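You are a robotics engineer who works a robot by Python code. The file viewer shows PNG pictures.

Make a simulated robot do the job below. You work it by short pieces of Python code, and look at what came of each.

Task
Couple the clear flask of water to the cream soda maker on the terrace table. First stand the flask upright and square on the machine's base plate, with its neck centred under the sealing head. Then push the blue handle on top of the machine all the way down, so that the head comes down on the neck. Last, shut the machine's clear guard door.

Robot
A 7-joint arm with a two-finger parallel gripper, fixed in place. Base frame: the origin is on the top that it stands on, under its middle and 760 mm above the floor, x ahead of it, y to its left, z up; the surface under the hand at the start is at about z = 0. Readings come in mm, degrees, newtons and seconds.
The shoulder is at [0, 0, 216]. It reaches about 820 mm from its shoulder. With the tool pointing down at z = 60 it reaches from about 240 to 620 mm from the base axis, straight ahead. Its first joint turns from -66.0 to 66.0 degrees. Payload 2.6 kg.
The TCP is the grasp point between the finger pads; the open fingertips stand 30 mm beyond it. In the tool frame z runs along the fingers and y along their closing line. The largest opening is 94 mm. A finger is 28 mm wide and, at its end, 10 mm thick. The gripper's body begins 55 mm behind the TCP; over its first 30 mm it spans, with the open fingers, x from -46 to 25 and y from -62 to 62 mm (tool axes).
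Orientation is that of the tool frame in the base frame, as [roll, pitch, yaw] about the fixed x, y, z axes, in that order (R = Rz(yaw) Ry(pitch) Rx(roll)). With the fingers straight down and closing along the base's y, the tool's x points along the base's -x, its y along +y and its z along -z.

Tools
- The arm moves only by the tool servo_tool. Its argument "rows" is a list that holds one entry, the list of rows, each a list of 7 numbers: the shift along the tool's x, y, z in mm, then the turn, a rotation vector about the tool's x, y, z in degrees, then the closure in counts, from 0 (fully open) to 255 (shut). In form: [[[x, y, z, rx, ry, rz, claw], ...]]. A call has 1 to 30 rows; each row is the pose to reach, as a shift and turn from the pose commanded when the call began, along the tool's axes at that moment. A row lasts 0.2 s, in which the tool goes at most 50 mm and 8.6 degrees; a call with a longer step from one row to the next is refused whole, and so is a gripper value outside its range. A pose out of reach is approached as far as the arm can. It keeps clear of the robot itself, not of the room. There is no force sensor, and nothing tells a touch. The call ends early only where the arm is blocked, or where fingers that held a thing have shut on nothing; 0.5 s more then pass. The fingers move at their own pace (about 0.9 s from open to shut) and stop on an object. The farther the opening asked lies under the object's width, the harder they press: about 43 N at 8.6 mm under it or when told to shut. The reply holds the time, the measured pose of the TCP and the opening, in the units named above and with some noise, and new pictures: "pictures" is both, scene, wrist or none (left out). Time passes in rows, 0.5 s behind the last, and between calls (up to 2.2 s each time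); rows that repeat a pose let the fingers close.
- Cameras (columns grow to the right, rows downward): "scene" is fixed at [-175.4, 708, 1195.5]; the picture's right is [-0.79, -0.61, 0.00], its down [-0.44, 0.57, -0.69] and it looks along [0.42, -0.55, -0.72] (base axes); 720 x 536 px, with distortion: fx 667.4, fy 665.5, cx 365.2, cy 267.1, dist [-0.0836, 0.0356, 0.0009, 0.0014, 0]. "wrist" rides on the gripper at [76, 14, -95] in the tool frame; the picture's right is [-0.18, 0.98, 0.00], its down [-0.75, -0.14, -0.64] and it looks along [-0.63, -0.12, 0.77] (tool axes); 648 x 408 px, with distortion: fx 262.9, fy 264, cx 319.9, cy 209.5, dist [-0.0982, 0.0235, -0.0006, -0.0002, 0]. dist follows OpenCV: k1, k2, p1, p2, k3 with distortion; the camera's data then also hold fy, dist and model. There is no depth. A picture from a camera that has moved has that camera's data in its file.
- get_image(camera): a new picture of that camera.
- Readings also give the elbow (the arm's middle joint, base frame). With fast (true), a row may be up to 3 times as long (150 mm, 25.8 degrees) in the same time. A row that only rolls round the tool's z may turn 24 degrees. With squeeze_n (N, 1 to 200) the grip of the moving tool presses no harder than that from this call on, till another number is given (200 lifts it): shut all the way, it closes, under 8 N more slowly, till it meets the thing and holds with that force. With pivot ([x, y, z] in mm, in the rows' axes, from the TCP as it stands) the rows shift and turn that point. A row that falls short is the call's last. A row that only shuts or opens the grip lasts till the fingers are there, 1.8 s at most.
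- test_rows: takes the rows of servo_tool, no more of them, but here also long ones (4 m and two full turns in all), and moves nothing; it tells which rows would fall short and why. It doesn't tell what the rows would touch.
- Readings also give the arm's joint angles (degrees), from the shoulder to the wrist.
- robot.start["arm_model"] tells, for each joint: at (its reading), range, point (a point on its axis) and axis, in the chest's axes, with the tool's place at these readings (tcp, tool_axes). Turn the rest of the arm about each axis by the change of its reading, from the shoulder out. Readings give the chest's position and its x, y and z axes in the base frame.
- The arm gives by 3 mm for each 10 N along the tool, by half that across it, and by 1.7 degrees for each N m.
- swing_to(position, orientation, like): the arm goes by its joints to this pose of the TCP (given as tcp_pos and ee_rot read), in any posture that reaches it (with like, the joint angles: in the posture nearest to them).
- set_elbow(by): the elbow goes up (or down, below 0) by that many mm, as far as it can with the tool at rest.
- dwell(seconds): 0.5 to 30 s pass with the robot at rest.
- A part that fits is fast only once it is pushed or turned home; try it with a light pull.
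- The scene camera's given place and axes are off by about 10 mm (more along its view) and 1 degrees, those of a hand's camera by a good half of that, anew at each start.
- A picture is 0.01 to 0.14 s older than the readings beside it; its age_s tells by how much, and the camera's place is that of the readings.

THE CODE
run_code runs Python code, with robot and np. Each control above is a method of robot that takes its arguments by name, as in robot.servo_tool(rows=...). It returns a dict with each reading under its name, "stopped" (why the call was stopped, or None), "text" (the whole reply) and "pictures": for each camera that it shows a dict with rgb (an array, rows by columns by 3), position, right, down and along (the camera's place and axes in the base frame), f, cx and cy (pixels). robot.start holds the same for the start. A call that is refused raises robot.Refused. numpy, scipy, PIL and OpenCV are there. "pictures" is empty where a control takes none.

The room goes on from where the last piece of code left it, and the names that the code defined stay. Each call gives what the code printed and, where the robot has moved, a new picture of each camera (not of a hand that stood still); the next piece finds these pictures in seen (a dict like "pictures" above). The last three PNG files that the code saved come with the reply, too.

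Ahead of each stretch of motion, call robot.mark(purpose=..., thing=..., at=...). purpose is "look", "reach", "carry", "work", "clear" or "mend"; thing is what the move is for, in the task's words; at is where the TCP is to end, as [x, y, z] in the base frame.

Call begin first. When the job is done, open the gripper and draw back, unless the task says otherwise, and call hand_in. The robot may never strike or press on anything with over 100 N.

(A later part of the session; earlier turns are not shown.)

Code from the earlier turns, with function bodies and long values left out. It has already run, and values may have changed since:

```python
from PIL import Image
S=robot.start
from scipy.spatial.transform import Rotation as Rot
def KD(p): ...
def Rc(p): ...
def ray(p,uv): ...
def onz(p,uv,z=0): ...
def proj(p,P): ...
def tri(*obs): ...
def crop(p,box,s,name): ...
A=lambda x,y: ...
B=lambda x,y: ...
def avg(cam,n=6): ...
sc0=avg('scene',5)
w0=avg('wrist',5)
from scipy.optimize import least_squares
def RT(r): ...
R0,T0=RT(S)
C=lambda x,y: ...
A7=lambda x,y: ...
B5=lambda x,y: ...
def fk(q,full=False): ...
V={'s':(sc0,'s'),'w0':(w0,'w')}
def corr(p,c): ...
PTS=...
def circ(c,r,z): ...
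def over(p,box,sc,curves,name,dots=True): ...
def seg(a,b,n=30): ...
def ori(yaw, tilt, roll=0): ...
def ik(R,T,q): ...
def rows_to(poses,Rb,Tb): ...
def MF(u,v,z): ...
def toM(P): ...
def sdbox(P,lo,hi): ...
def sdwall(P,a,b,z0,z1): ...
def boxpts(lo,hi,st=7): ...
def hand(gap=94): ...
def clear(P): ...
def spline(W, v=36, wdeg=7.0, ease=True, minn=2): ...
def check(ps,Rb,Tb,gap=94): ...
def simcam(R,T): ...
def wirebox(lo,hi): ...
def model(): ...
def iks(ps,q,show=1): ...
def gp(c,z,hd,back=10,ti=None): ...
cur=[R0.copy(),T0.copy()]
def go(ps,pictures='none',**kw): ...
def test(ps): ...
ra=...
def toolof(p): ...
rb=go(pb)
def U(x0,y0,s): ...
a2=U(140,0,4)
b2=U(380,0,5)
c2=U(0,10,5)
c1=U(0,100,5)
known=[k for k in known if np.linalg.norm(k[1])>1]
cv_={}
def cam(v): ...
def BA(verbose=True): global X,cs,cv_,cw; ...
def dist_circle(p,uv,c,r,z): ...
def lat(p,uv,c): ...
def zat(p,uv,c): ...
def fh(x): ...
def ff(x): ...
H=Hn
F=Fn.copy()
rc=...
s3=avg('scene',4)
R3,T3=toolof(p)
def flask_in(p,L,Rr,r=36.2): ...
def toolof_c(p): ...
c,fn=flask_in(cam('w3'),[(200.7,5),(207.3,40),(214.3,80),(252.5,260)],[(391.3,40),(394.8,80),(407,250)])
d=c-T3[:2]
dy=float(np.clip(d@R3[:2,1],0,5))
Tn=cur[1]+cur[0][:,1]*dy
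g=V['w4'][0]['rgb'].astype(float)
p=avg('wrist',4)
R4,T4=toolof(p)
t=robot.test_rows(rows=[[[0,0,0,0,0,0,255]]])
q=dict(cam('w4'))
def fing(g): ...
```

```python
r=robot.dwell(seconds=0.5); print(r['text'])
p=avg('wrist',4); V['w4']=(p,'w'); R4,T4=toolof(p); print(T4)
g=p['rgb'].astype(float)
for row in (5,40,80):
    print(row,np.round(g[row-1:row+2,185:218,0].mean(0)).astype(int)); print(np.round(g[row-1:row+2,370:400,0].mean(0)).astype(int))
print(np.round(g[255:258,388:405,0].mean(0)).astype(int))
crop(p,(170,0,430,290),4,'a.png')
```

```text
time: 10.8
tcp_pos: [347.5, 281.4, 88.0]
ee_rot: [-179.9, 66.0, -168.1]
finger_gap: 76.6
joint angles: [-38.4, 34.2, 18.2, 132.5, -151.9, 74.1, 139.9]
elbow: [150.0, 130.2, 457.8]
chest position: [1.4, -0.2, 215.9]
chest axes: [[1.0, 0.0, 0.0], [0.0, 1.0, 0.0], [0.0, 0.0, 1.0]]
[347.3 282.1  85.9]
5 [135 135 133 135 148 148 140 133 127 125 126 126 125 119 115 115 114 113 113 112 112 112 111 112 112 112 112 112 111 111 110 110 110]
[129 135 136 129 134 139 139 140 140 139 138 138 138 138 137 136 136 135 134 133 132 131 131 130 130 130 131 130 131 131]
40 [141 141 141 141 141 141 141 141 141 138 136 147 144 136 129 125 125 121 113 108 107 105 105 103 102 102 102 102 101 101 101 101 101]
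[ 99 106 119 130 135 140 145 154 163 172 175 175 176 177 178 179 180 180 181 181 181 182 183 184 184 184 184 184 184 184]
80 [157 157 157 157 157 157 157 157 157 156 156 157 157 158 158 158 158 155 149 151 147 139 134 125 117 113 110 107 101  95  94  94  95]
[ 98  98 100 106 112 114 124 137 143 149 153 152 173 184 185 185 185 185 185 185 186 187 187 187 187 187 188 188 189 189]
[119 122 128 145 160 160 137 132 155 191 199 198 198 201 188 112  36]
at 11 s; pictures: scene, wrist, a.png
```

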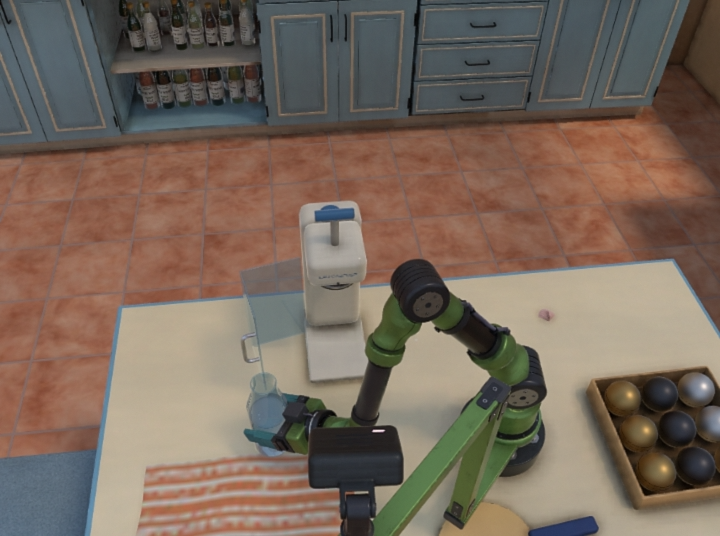

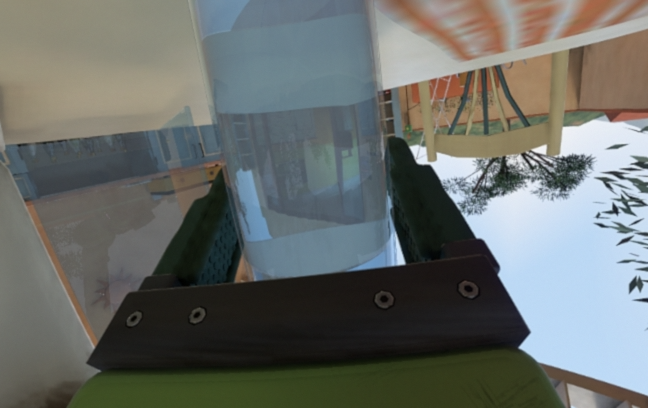

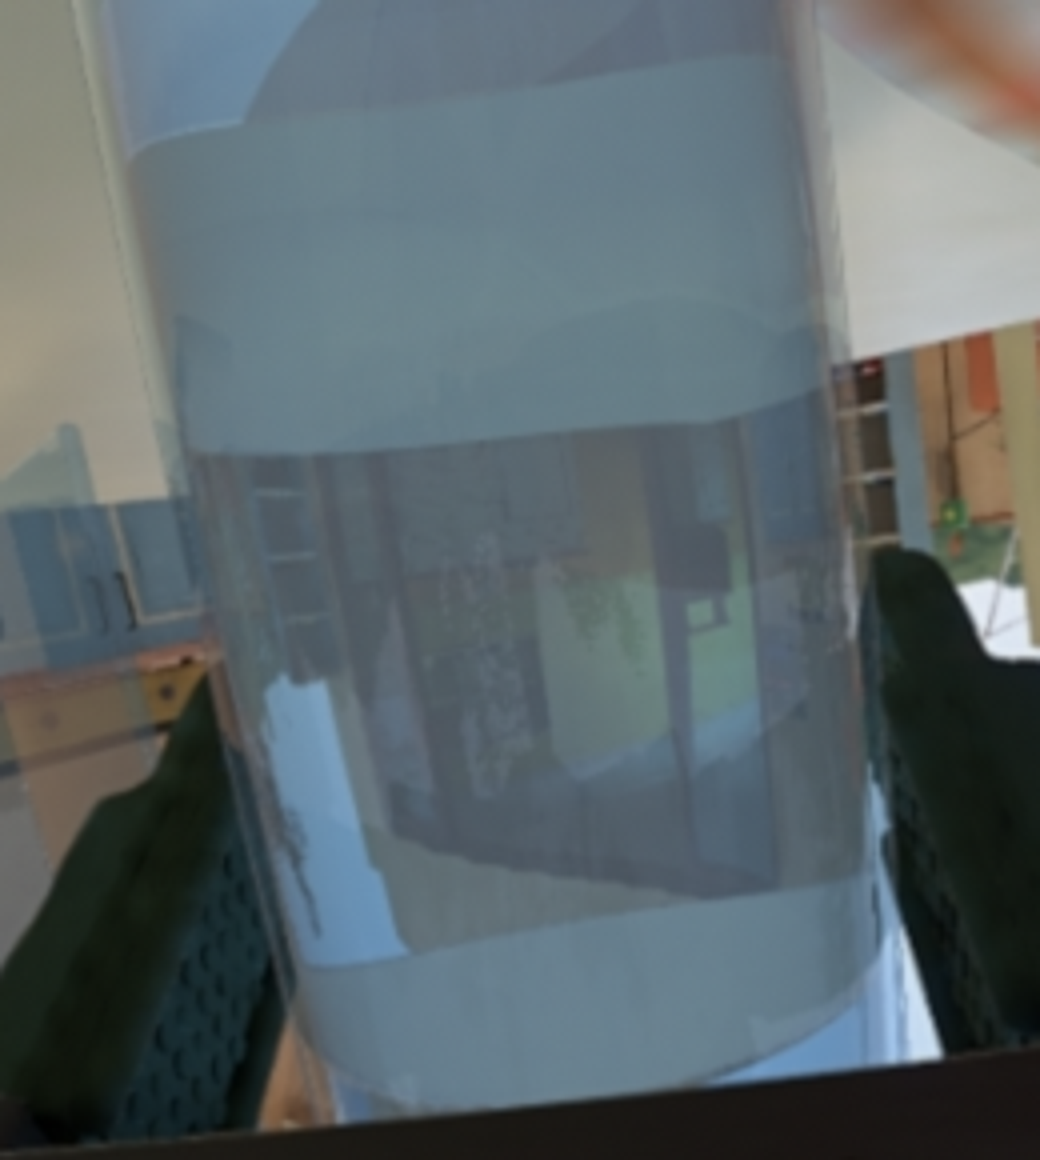

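```python
S9=U(235,360,9);W7=U(480,0,7);a4=U(170,0,4);a3=U(180,0,4)
obs=[('s',S9(*u)) for u in [(132,490),(290,617),(458,470),(310,328),(180,580),(410,565)]]+[('w0',W7(*u)) for u in [(660,62),(757,150),(625,398),(480,462),(378,340),(485,150),(710,295)]]+[('w2',b2(*u)) for u in [(329,115),(430,174),(600,138),(750,70),(860,2),(395,10)]]
o=least_squares(lambda x:[dist_circle(cam(v),u,x[:2],x[2],x[3]) for v,u in obs],[353,281,34,107]); print('water',o.x,o.fun); rw=o.x[2]; zw=o.x[3]
for v,L,Rr,pp in [('w4',[(196,5),(202.5,40),(209,80)],[(372.3,40),(376,80)],[a4(*u) for u in [(420,952),(600,912),(780,890),(720,1080),(820,1030),(868,965),(330,1060),(400,1105)]])]:
    c,fn=flask_in(cam(v),L,Rr,rw); d=c-T4[:2]; print('sil',c,fn,'lat',d@R4[:2,1],'ahead',d@R4[:2,2]/np.linalg.norm(R4[:2,2]))
    o=least_squares(lambda x:[dist_circle(cam(v),u,x[:2],rw,x[2]) for u in pp[3:]],[353,281,107]); print(o.x,o.fun)
    o=least_squares(lambda x:[dist_circle(cam(v),u,x[:2],rw,zw) for u in pp[3:]],[353,281]); d=o.x-T4[:2]; print(o.x,o.fun,'lat',d@R4[:2,1],'ahead',d@R4[:2,2]/np.linalg.norm(R4[:2,2]))
for rr in (36.2,37.5,39):
    c,fn=flask_in(cam('w4'),[(188,5),(194.7,40),(202.3,80)],[(378.3,40),(381.7,80),(396.3,256)],rr); d=c-T4[:2]; print(rr,c,fn,'lat',d@R4[:2,1],'ahead',d@R4[:2,2]/np.linalg.norm(R4[:2,2]))
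s4=avg('scene',6)
over(dict(cam('s'),rgb=s4['rgb']),(235,360,335,470),9,[circ(F,23,201.5),np.array([T4+R4@P for P in [(-14,38.3,30),(-14,48.3,30),(14,48.3,30)]])],'b.png')
over(cam('w2'),(420,0,620,170),6,[circ(F,r_,z) for r_,z in [(37.5,107),(37.5,130),(23,173),(23,201.5)]],'a.png')
crop(sc0,(238,365,298,462),12,'c.png')
```

```text
water [354.8 280.3  34.2 107.1] [0.3 0.6 0.2 0.2 0.  0.1 0.3 0.  0.2 0.3 0.4 0.5 0.5 0.2 0.1 0.3 0.2 1.  0.1]
sil [353.8 285. ] [-0.5 -0.2  0.7  0.2 -0.2] lat 1.492048166270447 ahead 6.974280710686624
[356.4 282.9 106.3] [0.  0.2 0.1 0.1 0.2]
[357.6 282.9] [0.3 0.1 0.5 0.6 0.4] lat -1.278052271448282 ahead 10.214677042492522
36.2 [353.1 284.4] [-0.4 -0.1  0.4  0.7  0.2 -0.9] lat 1.1046217262438771 ahead 6.15693931231904
37.5 [357.4 284.8] [-0.4 -0.1  0.5  0.7  0.2 -1. ] lat 0.5339552061373782 ahead 10.47273378022538
39 [362.5 285.1] [-0.4 -0.1  0.5  0.7  0.2 -1. ] lat -0.12450616321620514 ahead 15.452496627809689
at 11 s; pictures: b.png, a.png, c.png
```

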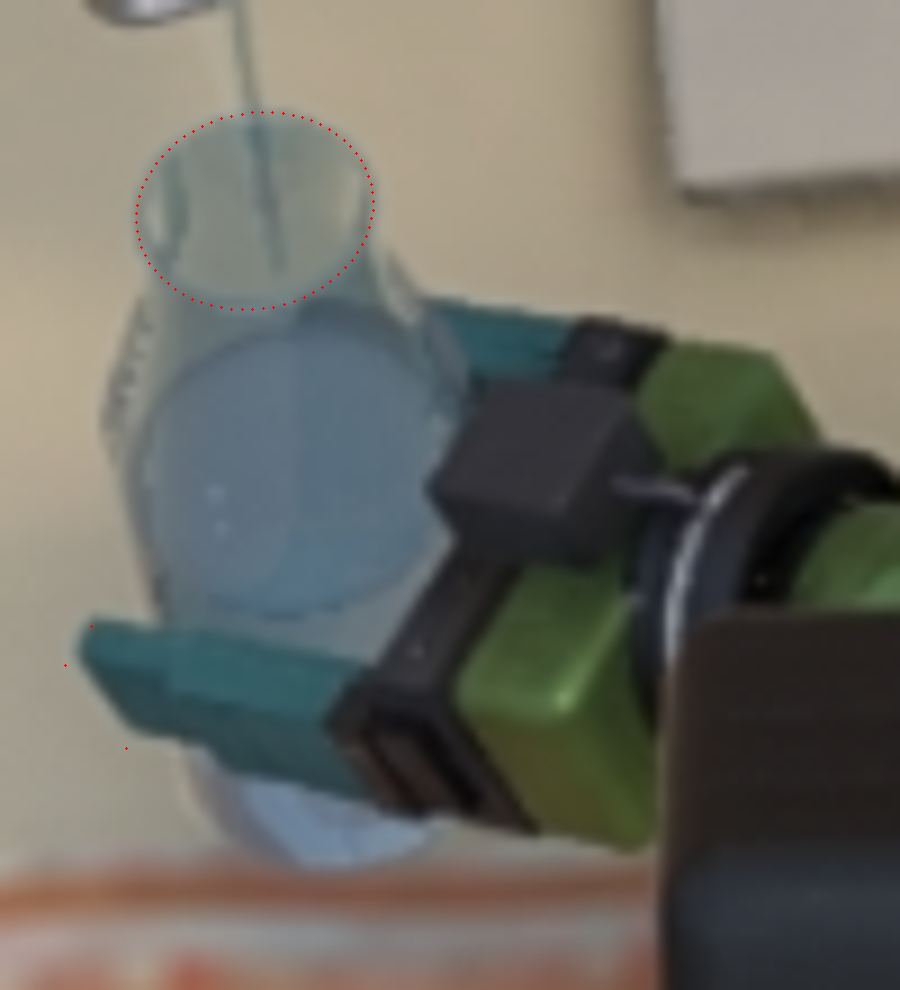

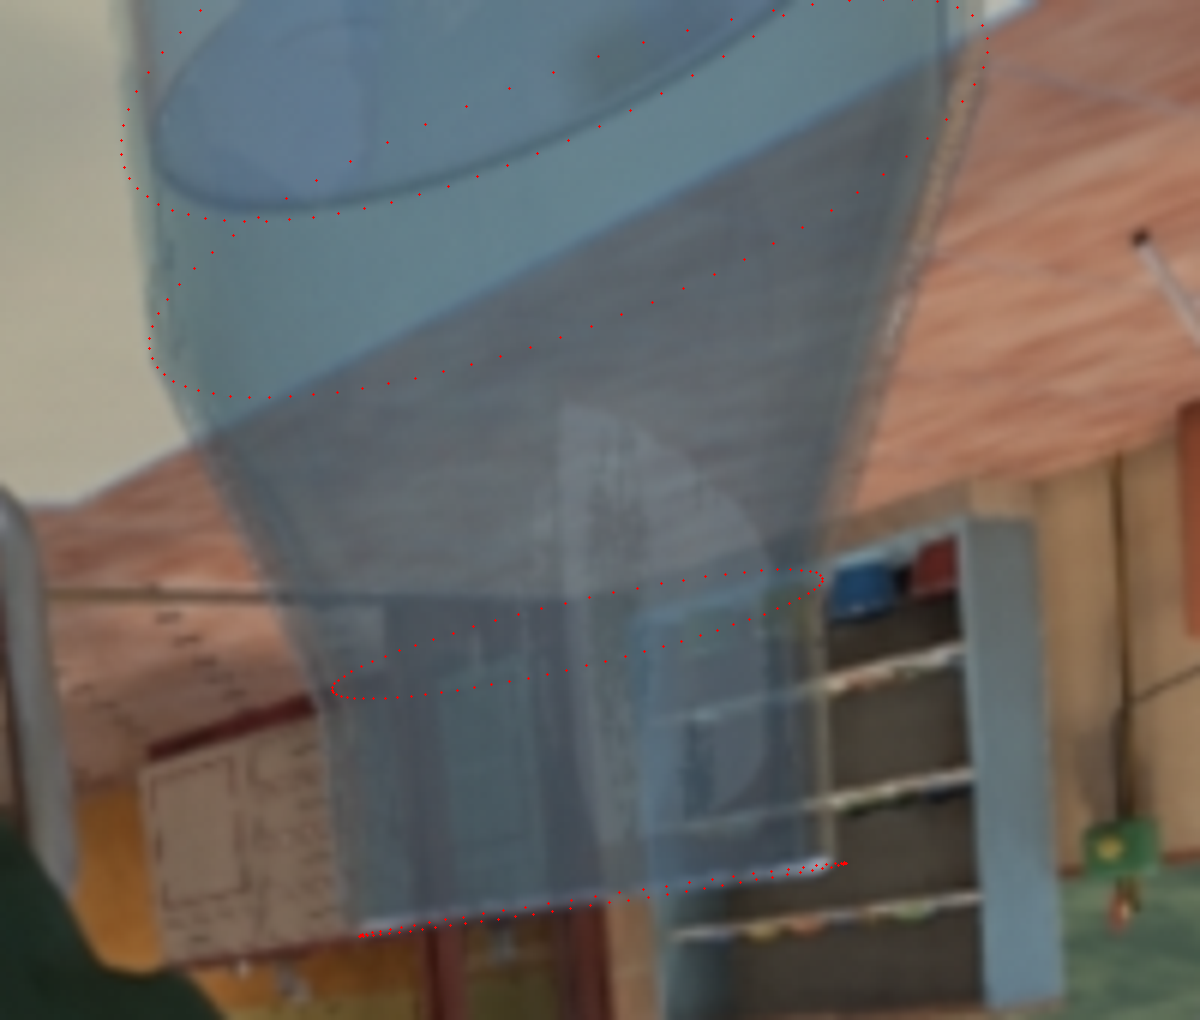

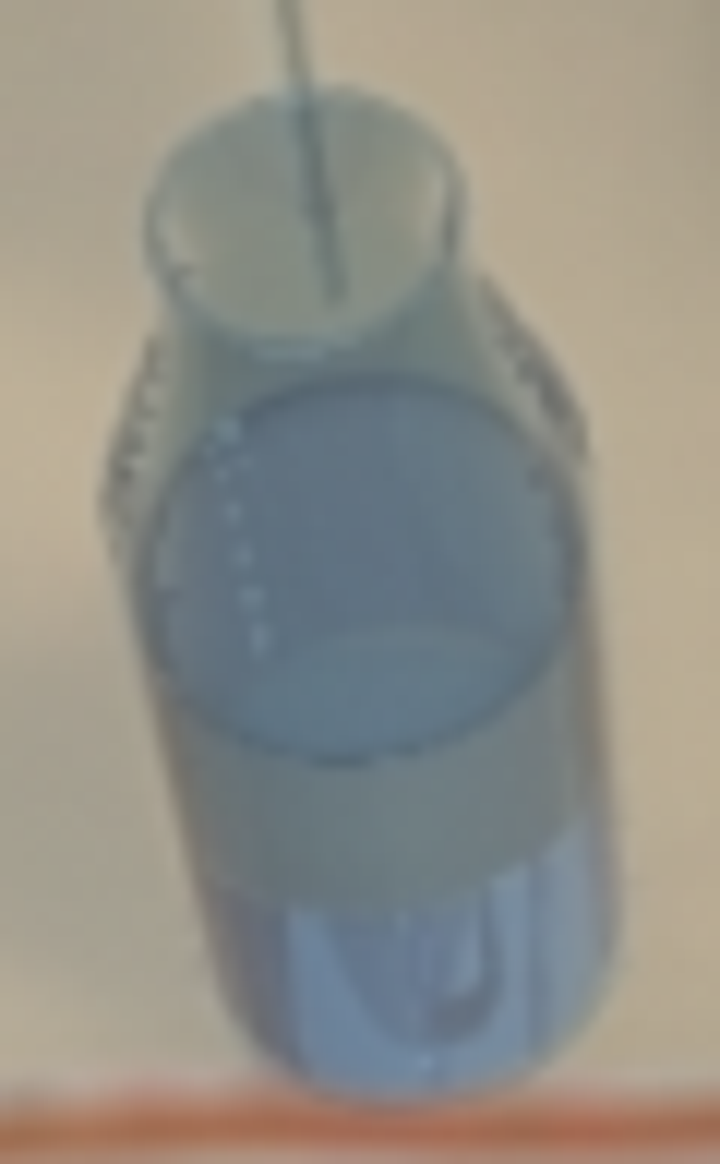

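```python
AH=9.0
def fp(c,z,hd): # TCP waypoint for flask axis at c, TCP height z
    h=np.radians(hd); return [c[0]-AH*np.cos(h),c[1]-AH*np.sin(h),z,hd,24,-180]
zg=cur[1][2]; print(zg)
Wd=[[*cur[1],12,24,-180,255],[cur[1][0]-2,cur[1][1]-2,zg+20,11.5,24,-180,255],fp((337,235),zg+29,-4)+[255],fp((312,175),zg+29,-25)+[255],fp(MF(-118,0,0),zg+27,-42)+[255]]
pd=spline(Wd,v=24,wdeg=6.5); check(pd,*cur,77)
We=[Wd[-1],fp(H,zg+27,-42)+[255],fp(H,zg+12,-42)+[255],gp(H,94,-42,85)+[255]]
pe=spline(We)
if test(pd+pe):
    robot.mark(purpose='carry',thing='clear flask of water',at=[float(x) for x in fp(H,zg+12,-42)[:3]])
    rd=go(pd); V['w5']=(avg('wrist',4),'w'); R5,T5=toolof(V['w5'][0]); print(T5); s5=avg('scene',4)
    over(cam('w5'),(0,0,648,408),2,wirebox((-72,-62.5,0),(90,63.5,12))+[X[k] for k in X]+[circ(H,41.7,255)],'a.png')
    over(dict(cam('s'),rgb=s5['rgb']),(280,260,420,420),7,[circ(H,37.5,12),np.array([T5+R5@P for P in [(-14,38.3,30),(-14,48.3,30),(-14,-48.3,30),(-14,-38.3,30)]])]+[circ(T5[:2]+AH*R5[:2,2]/np.cos(np.radians(24)),r_,z+T5[2]-T4[2]) for r_,z in [(23,201.5),(34.2,107)]],'b.png')
```

```text
85.25389314460641
n 11 {'head': (128, 10), 'col': (167, 10), 'bar': (267, 10), 'plate': (85, 10), 'flask': (0, 0), 'door': (59, 0), 'table': (40, 0)}
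max step 22.6 7.4
every row is in reach
time: 13.4
tcp_pos: [297.9, 125.9, 113.0]
ee_rot: [-179.5, 65.9, 138.5]
finger_gap: 76.5
joint angles: [-38.2, 28.9, 20.1, 133.3, -106.3, 94.1, 133.5]
elbow: [131.0, 114.2, 474.0]
joints allow a turn about the tool's z of: [40.0, -300.0]
chest position: [1.4, -0.2, 215.9]
chest axes: [[1.0, 0.0, 0.0], [0.0, 1.0, 0.0], [0.0, 0.0, 1.0]]
err [0.9 0.7 0.7] [-0.1  0.2  0. ]
[298.6 125.4 111.6]
at 13 s; pictures: scene, wrist, a.png, b.png
```

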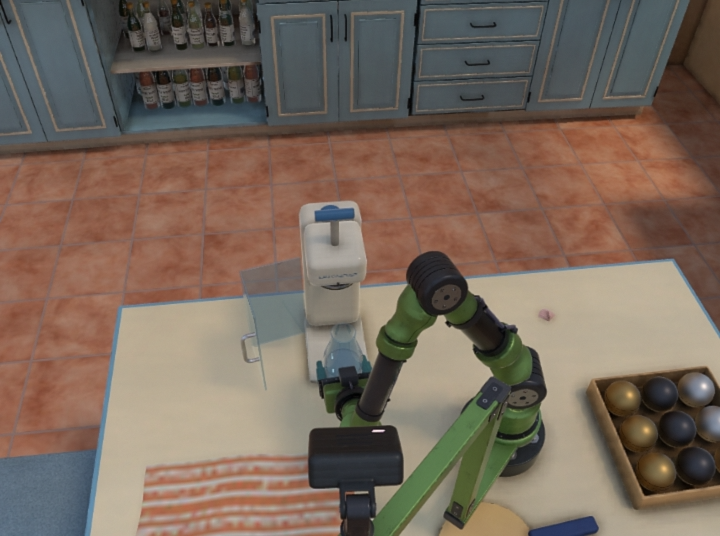

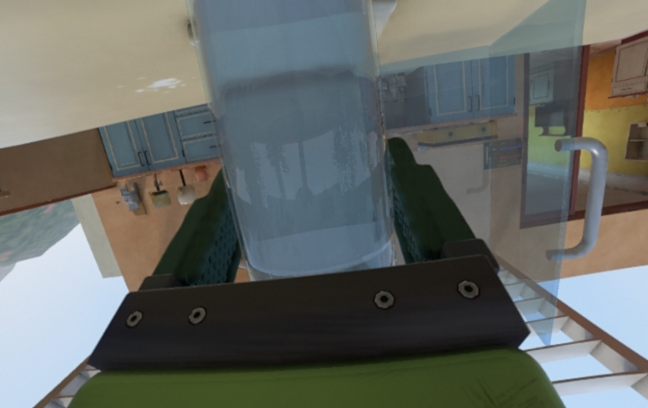

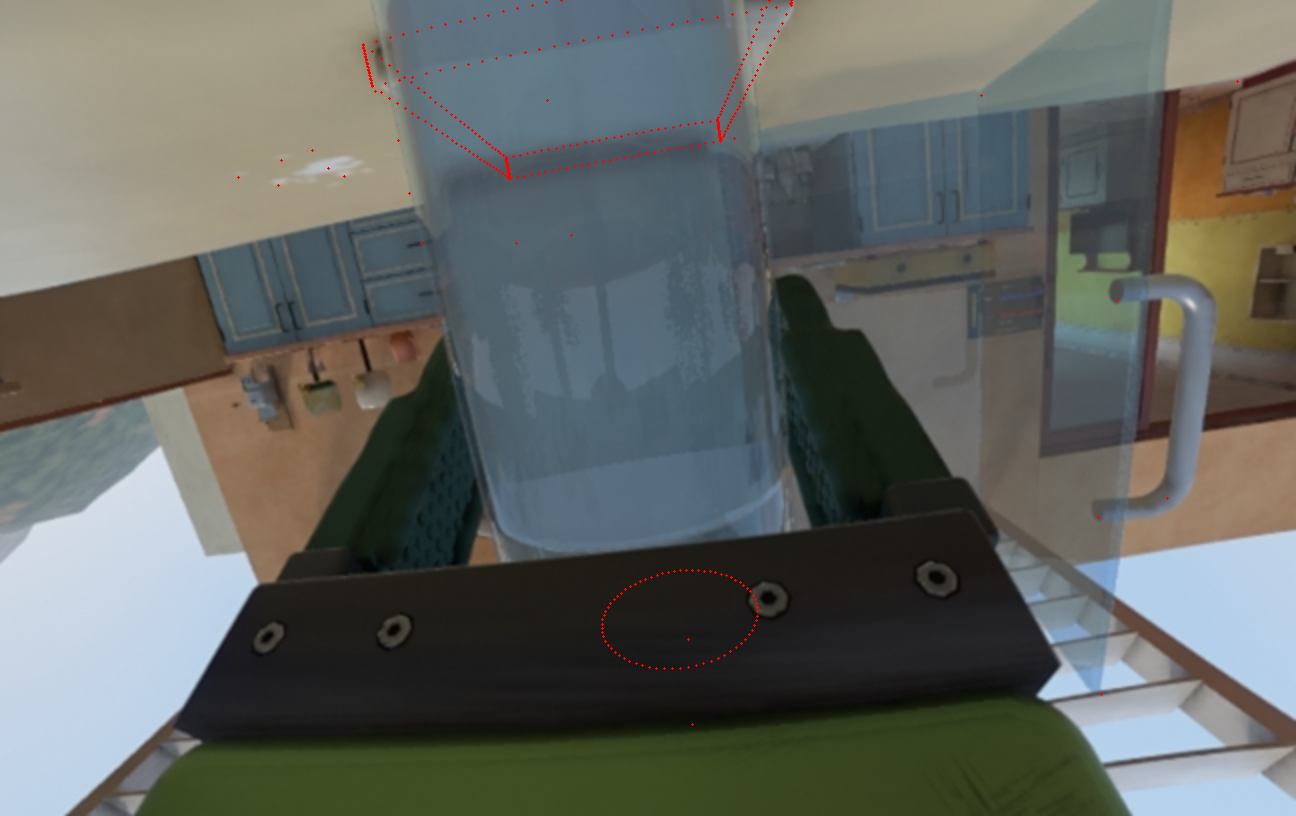

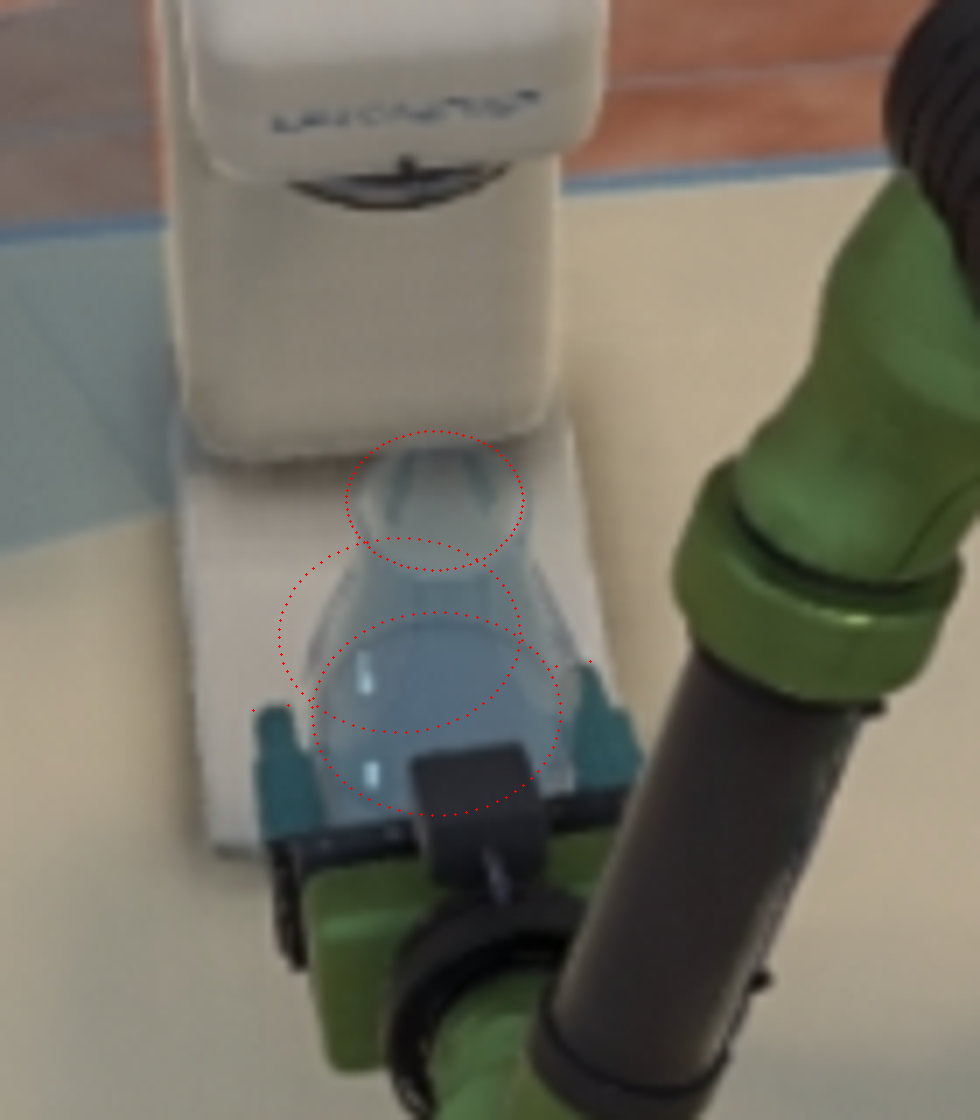

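```python
crop(V['w5'][0],(470,0,640,360),3.5,'a.png')
a=Image.fromarray(V['w5'][0]['rgb']).crop((95,0,245,185)).resize((750,925),Image.BICUBIC);b=Image.fromarray(V['w5'][0]['rgb']).crop((350,0,450,185)).resize((500,925),Image.BICUBIC)
Image.fromarray(np.hstack([a,b])).save('b.png')
crop(s5,(310,275,375,385),11,'c.png')
for v,r_ in (('w0',S),('w1',ra),('w2',rb),('w3',rc),('w5',rd)):
    R,T=RT(r_); print(v,V[v][0]['position']-(T+R@[76,14,-95]), fk(r_['joint angles'])[1]-T)
```

```text
w0 [-0.8  0.5 -1.4] [0.2 0.  0.6]
w1 [-0.4  0.7 -2.1] [-0.3  0.3 -0.2]
w2 [ 0.7 -0.9 -1.5] [ 0.2 -0.  -0.2]
w3 [-0.6 -1.  -3. ] [ 0.3 -1.5 -0.9]
w5 [ 1.7 -0.7 -2.4] [ 0.6 -0.8  0.8]
at 13 s; pictures: a.png, b.png, c.png
```

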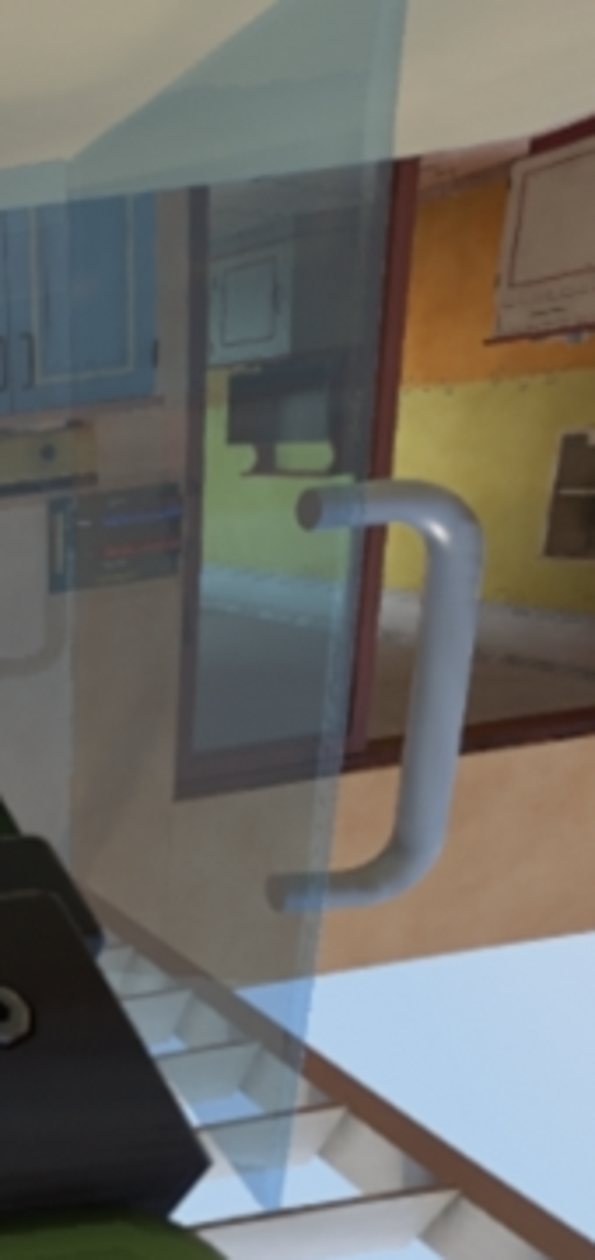

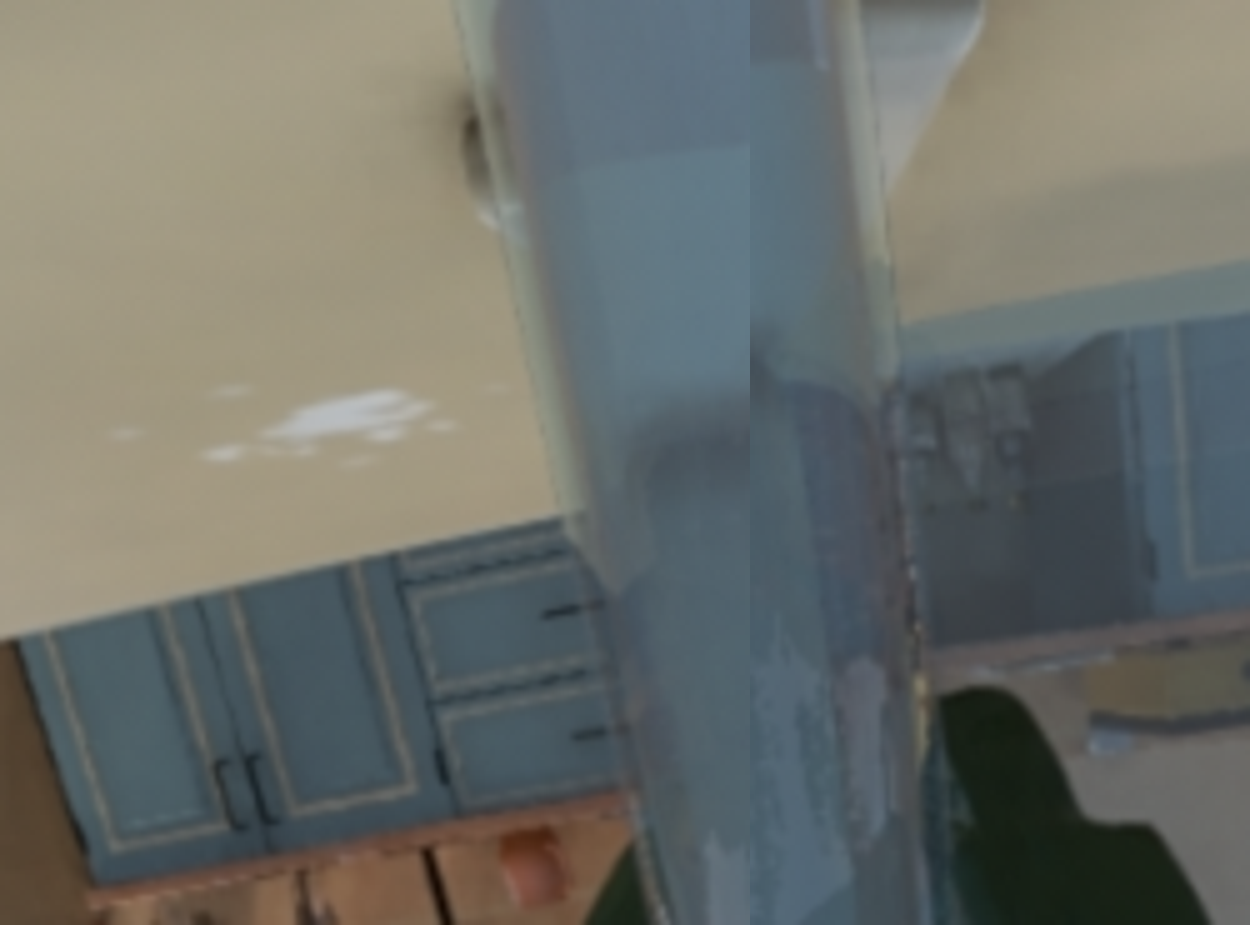

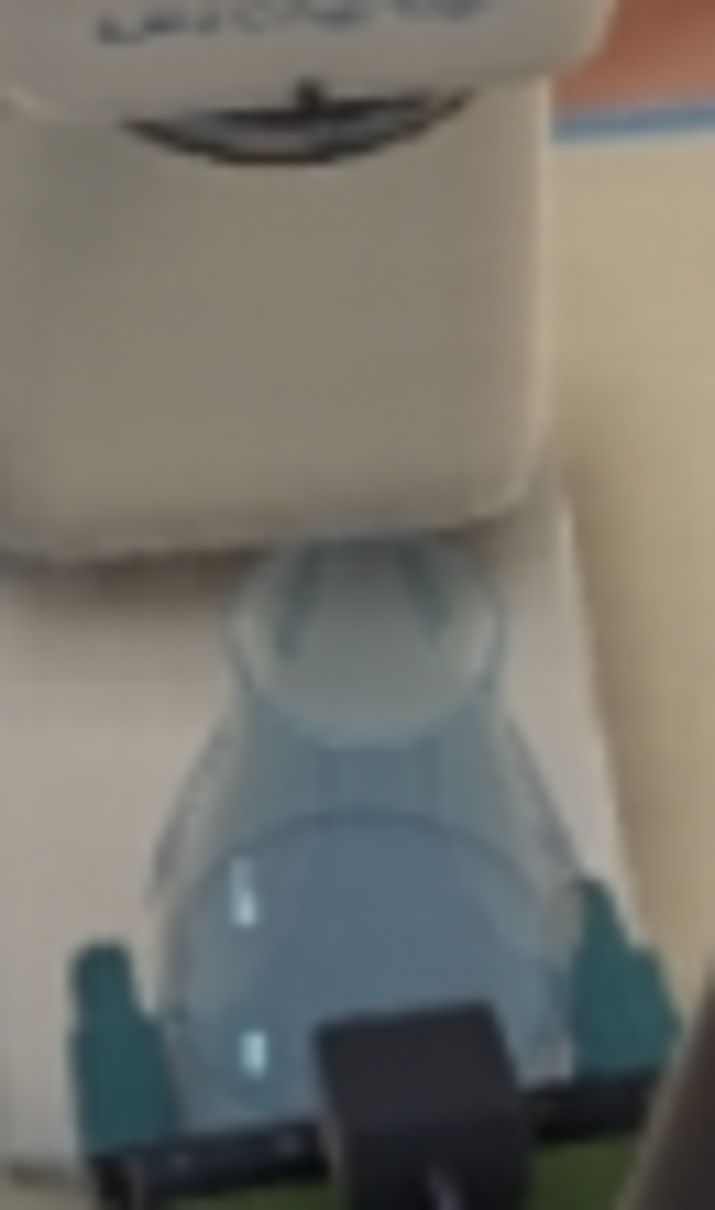

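```python
a5=U(470,0,3.5);b5=U(95,0,5);b5r=U(200,0,5);c5=U(310,275,11)
for k,uv in dict(hb=a5(309,510),ht=a5(276,893),dcb=a5(66,159),dtop=a5(277,1216),stain=b5(348,413),st2=b5(224,454),st3=b5(385,435),st4=b5(231,392),st5=b5(124,433)).items(): PTS[k][0]['w5']=uv
PTS['k8']=({'w5':b5(410,789),'w2':c2(200,965),'w1':c1(42,655)},None)
PTS['k9']=({'w5':b5r(1189,574),'w2':a2(748,660)},None)
import inspect
def BA(st=1.3,sr=.15):
    global cs,cw,X,cv_
    names=list(PTS); wv=[k for k in V if V[k][1]=='w' and any(k in PTS[n][0] for n in names)]; o0=12+6*len(wv)
    x0=np.r_[cs,cw,np.zeros(6*len(wv)),np.concatenate([tri(*[(cam(v),uv) for v,uv in PTS[n][0].items()])[0] for n in names])]
    ob={v:([i for i,n in enumerate(names) if v in PTS[n][0]],np.array([PTS[n][0][v] for n in names if v in PTS[n][0]])) for v in wv+['s']}
    def res(x):
        c={k:corr(V[k][0],x[:6] if k=='s' else x[6:12]) for k in ob}
        r=[x[:3]/[7,7,12],x[3:6]/.7,x[6:9]/4,x[9:12]/.45]
        for v,P,uv,s in known: r.append((proj(c[v],P)[0]-uv)/s)
        for j,k in enumerate(wv): d=x[12+6*j:18+6*j]; c[k]=corr(c[k],d); r+=[d[:3]/st,d[3:]/sr]
        P=x[o0:].reshape(-1,3)
        for v,(ii,uv) in ob.items(): r.append(((proj(c[v],P[ii])-uv)/.45).ravel())
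        r.append([(P[i,2]-PTS[n][1]) for i,n in enumerate(names) if PTS[n][1] is not None])
        return np.concatenate(r)
    o=least_squares(res,x0,loss='soft_l1',f_scale=2,x_scale='jac',max_nfev=30); x=o.x; cs,cw=x[:6],x[6:12]
    cv_={k:x[12+6*j:18+6*j] for j,k in enumerate(wv)}
    X={n:x[o0+3*i:o0+3+3*i] for i,n in enumerate(names)}
    print('cs',np.round(cs,2).tolist(),'cw',np.round(cw,2).tolist(),'cost',o.cost,{k:np.round(v,2).tolist() for k,v in cv_.items()})
    print({n:X[n].round(1).tolist() for n in names if n[0] not in 'kr'})
BA()
w1,w2,s=cam('w1'),cam('w2'),cam('s')
o=least_squares(fh,[387,36,41,255]); print('head',o.x,o.fun); H=o.x[:2]
o=least_squares(lambda x:[dist_circle(cam(v),u,x[:2],x[2],x[3]) for v,u in obs],[353,281,34,107]); print('water',o.x)
g=V['w5'][0]['rgb'].astype(float)
for row in (5,40,80):
    print(row,np.round(g[row-1:row+2,183:213,0].mean(0)).astype(int)); print(np.round(g[row-1:row+2,368:390,0].mean(0)).astype(int))
c,fn=flask_in(cam('w5'),[b5(455,15),b5(511,280),b5(537,400)],[b5r(862,25),b5r(880,150),b5r(897,300),b5r(926,690)],37.3); print('flask from wrist',c,fn,toM(np.r_[c,0]))
print('from kin',toM(T5+AH*np.r_[R5[:2,2],0]/np.cos(np.radians(24))))
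for lift in (23,25):
    o=least_squares(lambda x:[dist_circle(s,c5(*u),x,23,201.5+lift) for u in [(224,635),(507,628),(365,748),(365,527)]],[305,120]); print('mouth',lift,o.x,o.fun,toM(np.r_[o.x,0]))
    o=least_squares(lambda x:[dist_circle(s,c5(*u),x,34.2,107+lift) for u in [(370,815),(280,833),(470,840),(174,980),(560,950)]],[305,120]); print('water',lift,o.x,o.fun,toM(np.r_[o.x,0]))
```

```text
cs [-5.52, 5.47, 7.17, 0.16, -1.05, 0.67] cw [2.86, 0.05, 2.97, -0.08, -0.34, 0.42] cost 29.382188016910693 {'w0': [0.29, 0.63, -0.91, 0.09, -0.05, 0.01], 'w1': [-0.18, -1.19, 0.6, -0.03, 0.07, 0.04], 'w2': [0.07, -0.64, 0.57, -0.05, -0.04, -0.0], 'w5': [0.27, 1.42, 0.1, -0.02, -0.02, -0.02]}
{'stain': [313.2, -93.8, -0.5], 'plFR': [293.2, 42.1, 13.2], 'plFL': [381.6, 130.8, 11.4], 'mouth': [355.0, 279.7, 201.2], 'water': [352.8, 280.7, 107.5], 'button': [447.8, -24.8, 340.6], 'dbot': [436.4, 209.5, 19.9], 'htop': [463.1, 221.2, 183.6], 'cloth': [506.6, 473.9, 1.2], 'st2': [293.7, -121.9, -0.0], 'st3': [324.8, -109.7, -0.1], 'st4': [288.4, -76.1, 0.2], 'st5': [273.3, -103.4, -0.1], 'dot': [353.9, 70.2, 282.1], 'dhb': [471.1, 44.1, 19.2], 'dcb': [532.9, 143.1, 20.2], 'dtop': [435.8, 210.2, 257.0], 'hb': [449.7, 202.3, 108.8], 'ht': [450.6, 202.1, 187.8], 'tcorner': [872.2, 244.1, -0.0]}
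head [387.9  35.4  41.7 254.8] [-0.3 -0.5  0.1 -0.2  0.1 -0.4  0.5  0.5  0.1  1.1  0.8  1.3  1.1  0.4]
water [355.  279.9  34.2 106.5]
5 [163 162 158 147 146 148 143 138 134 129 120 111 109 107 104 102 100  99  98  97  96  95  97  98  98  98  97  97  97  96]
[122 127 135 136 123 115 119 121 122 122 123 123 124 125 126 125 124 124 125 126 126 127]
40 [152 151 151 150 149 149 145 142 138 135 131 135 140 136 131 128 121 113 110 105 102 100  99  98  98  97  97  97  98 100]
[101 105 109 120 131 136 142 147 144 142 147 148 148 147 147 147 147 147 147 147 147 147]
80 [163 162 162 162 162 162 161 161 161 161 160 159 160 160 160 161 160 159 154 147 143 138 131 126 120 115 110 102  98  97]
[74 75 76 80 83 87 89 87 77 71 78 82 80 72 65 64 65 67 68 68 71 76]
flask from wrist [305.3 119.4] [-0.1  0.   0.   0.1  0.3  0.3 -0.8] [[-117.8    1.     0. ]]
from kin [[-117.8    1.   111.6]]
mouth 23 [303.2 119.1] [0.3 0.3 0.2 0.1] [[-119.1   -0.8    0. ]]
water 23 [302.7 119.5] [0.1 0.  0.1 0.1 0.1] [[-119.7   -0.7    0. ]]
mouth 25 [302.2 120.3] [0.3 0.3 0.1 0.1] [[-120.6   -0.6    0. ]]
water 25 [301.8 120.7] [0.1 0.  0.1 0.1 0.1] [[-121.2   -0.6    0. ]]
at 13 s; pictures: none, as the robot has not moved
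```

```python
uvec=MF(1,0,0)-MF(0,0,0); vvec=MF(0,1,0)-MF(0,0,0); Z=np.array([0,0,1.])
P0=cur[1].copy()
We=[[*P0,-42,24,-180,255],[*(P0+uvec*100),-42,24,-180,255],[*(P0+uvec*118.8-Z*8),-42,24,-180,255]]
pe=spline(We,v=20); check(pe,*cur,77)
if test(pe):
    re=go(pe); V['w6']=(avg('wrist',4),'w'); cv_['w6']=cv_['w5']; R6,T6=toolof(V['w6'][0]); print(T6,toM(T6+AH*np.r_[R6[:2,2],0]/np.cos(np.radians(24)))); s6=avg('scene',6)
    over(cam('w6'),(0,0,648,408),2,wirebox((-72,-62.5,0),(90,63.5,12))+[X[k] for k in X],'a.png')
    lift=T6[2]-T4[2]-.5; print(lift)
    over(dict(cam('s'),rgb=s6['rgb']),(300,265,375,365),11,[circ(H,r_,z+lift) for r_,z in [(23,201.5),(34.2,107)]],'b.png')
    crop(s6,(300,265,375,365),11,'c.png')
```

```text
n 8 {'head': (76, 6), 'col': (49, 7), 'bar': (222, 6), 'plate': (67, 7), 'flask': (56, 0), 'door': (36, 7), 'table': (48, 7)}
max step 18.2 0.0
every row is in reach
time: 15.5
tcp_pos: [379.5, 43.6, 106.5]
ee_rot: [-179.7, 65.9, 138.4]
finger_gap: 76.5
joint angles: [-24.5, 29.2, 10.4, 133.6, -120.0, 79.8, 137.3]
elbow: [157.4, 75.6, 471.5]
joints allow a turn about the tool's z of: [70.0, -310.0]
chest position: [1.4, -0.2, 215.9]
chest axes: [[1.0, 0.0, 0.0], [0.0, 1.0, 0.0], [0.0, 0.0, 1.0]]
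err [-1.5  2.4  2.2] [-0.   0.2  0.1]
[378.5  44.4 105.5] [[ -4.    0.2 105.5]]
19.144265932834386
at 15 s; pictures: scene, wrist, a.png, b.png, c.png
```

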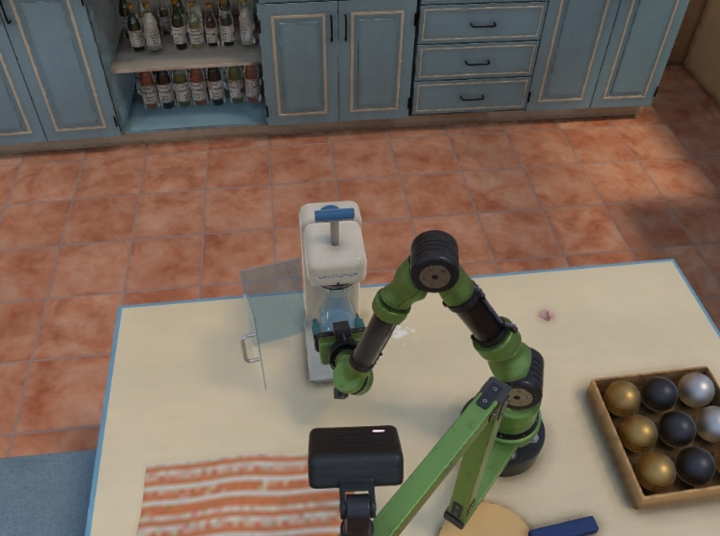

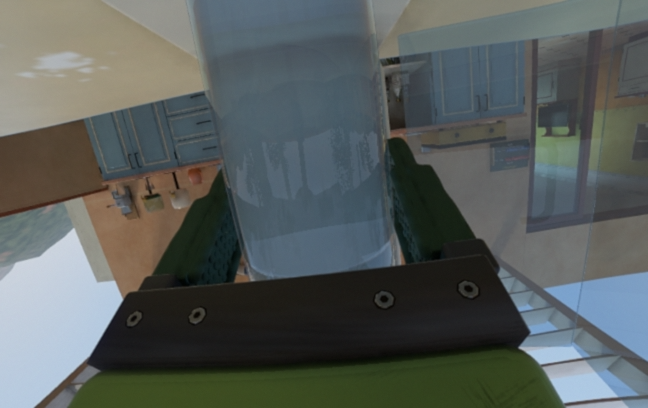

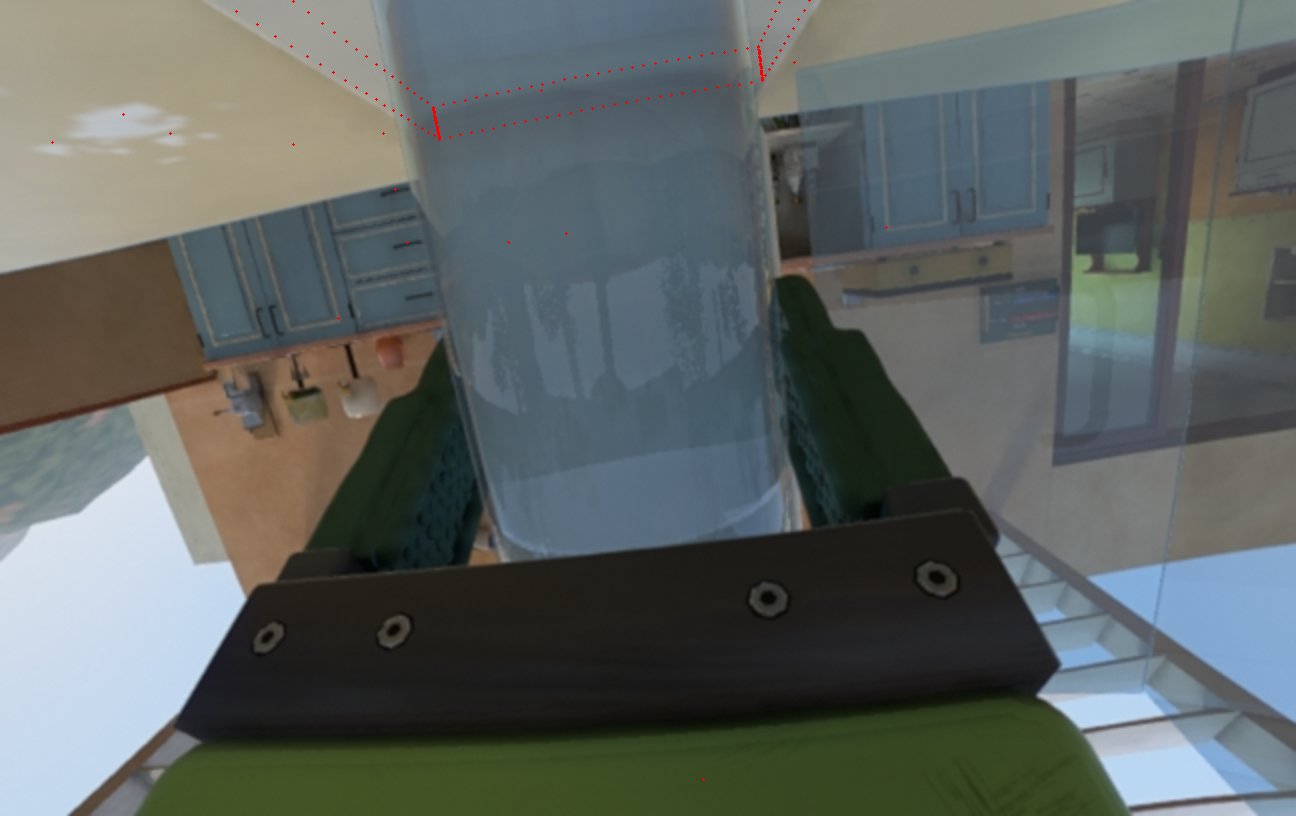

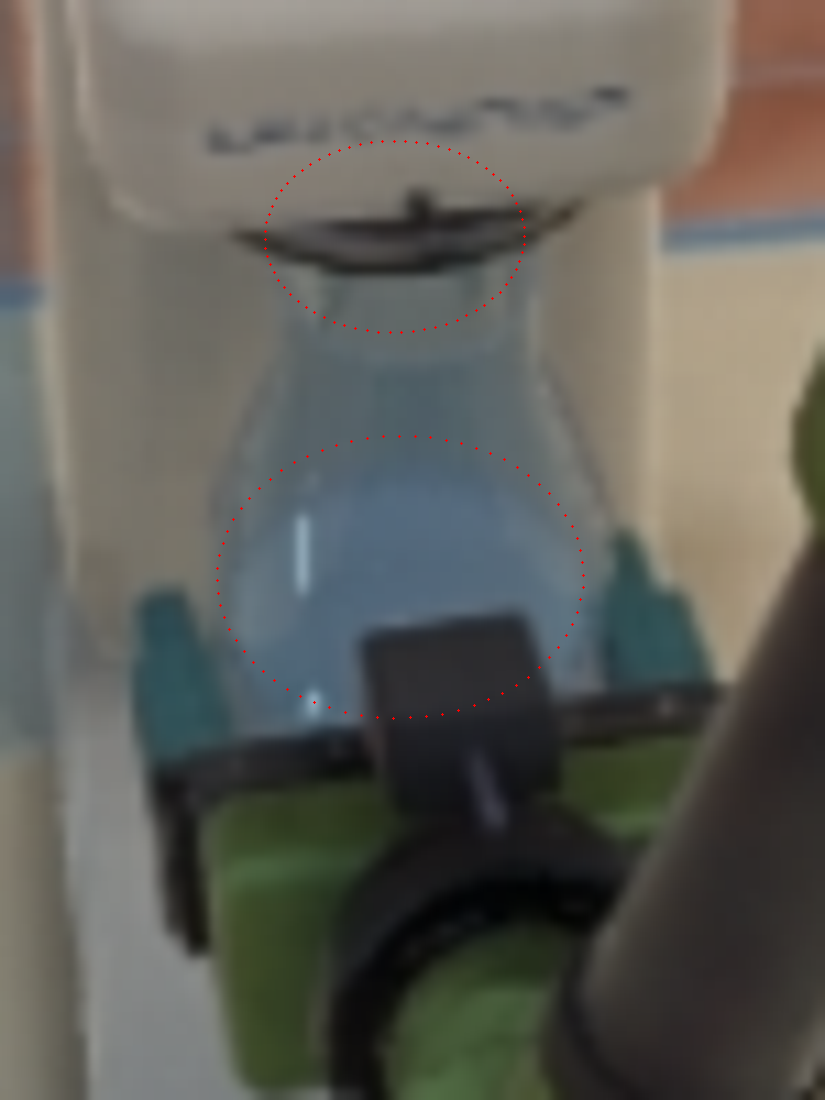

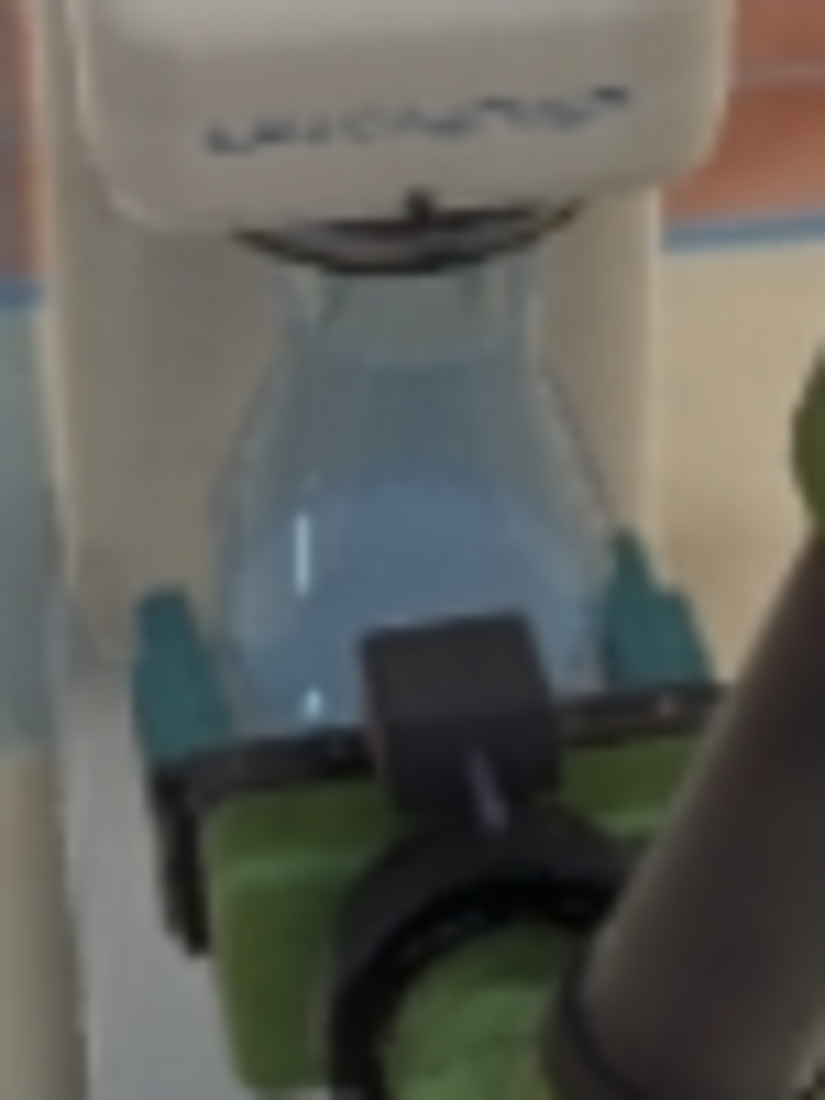

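```python
a=Image.fromarray(V['w6'][0]['rgb']).crop((0,0,220,180)).resize((1100,900),Image.BICUBIC);a.save('a.png')
crop(V['w6'][0],(370,0,648,360),4,'b.png')
```

```text
at 15 s; pictures: a.png, b.png
```

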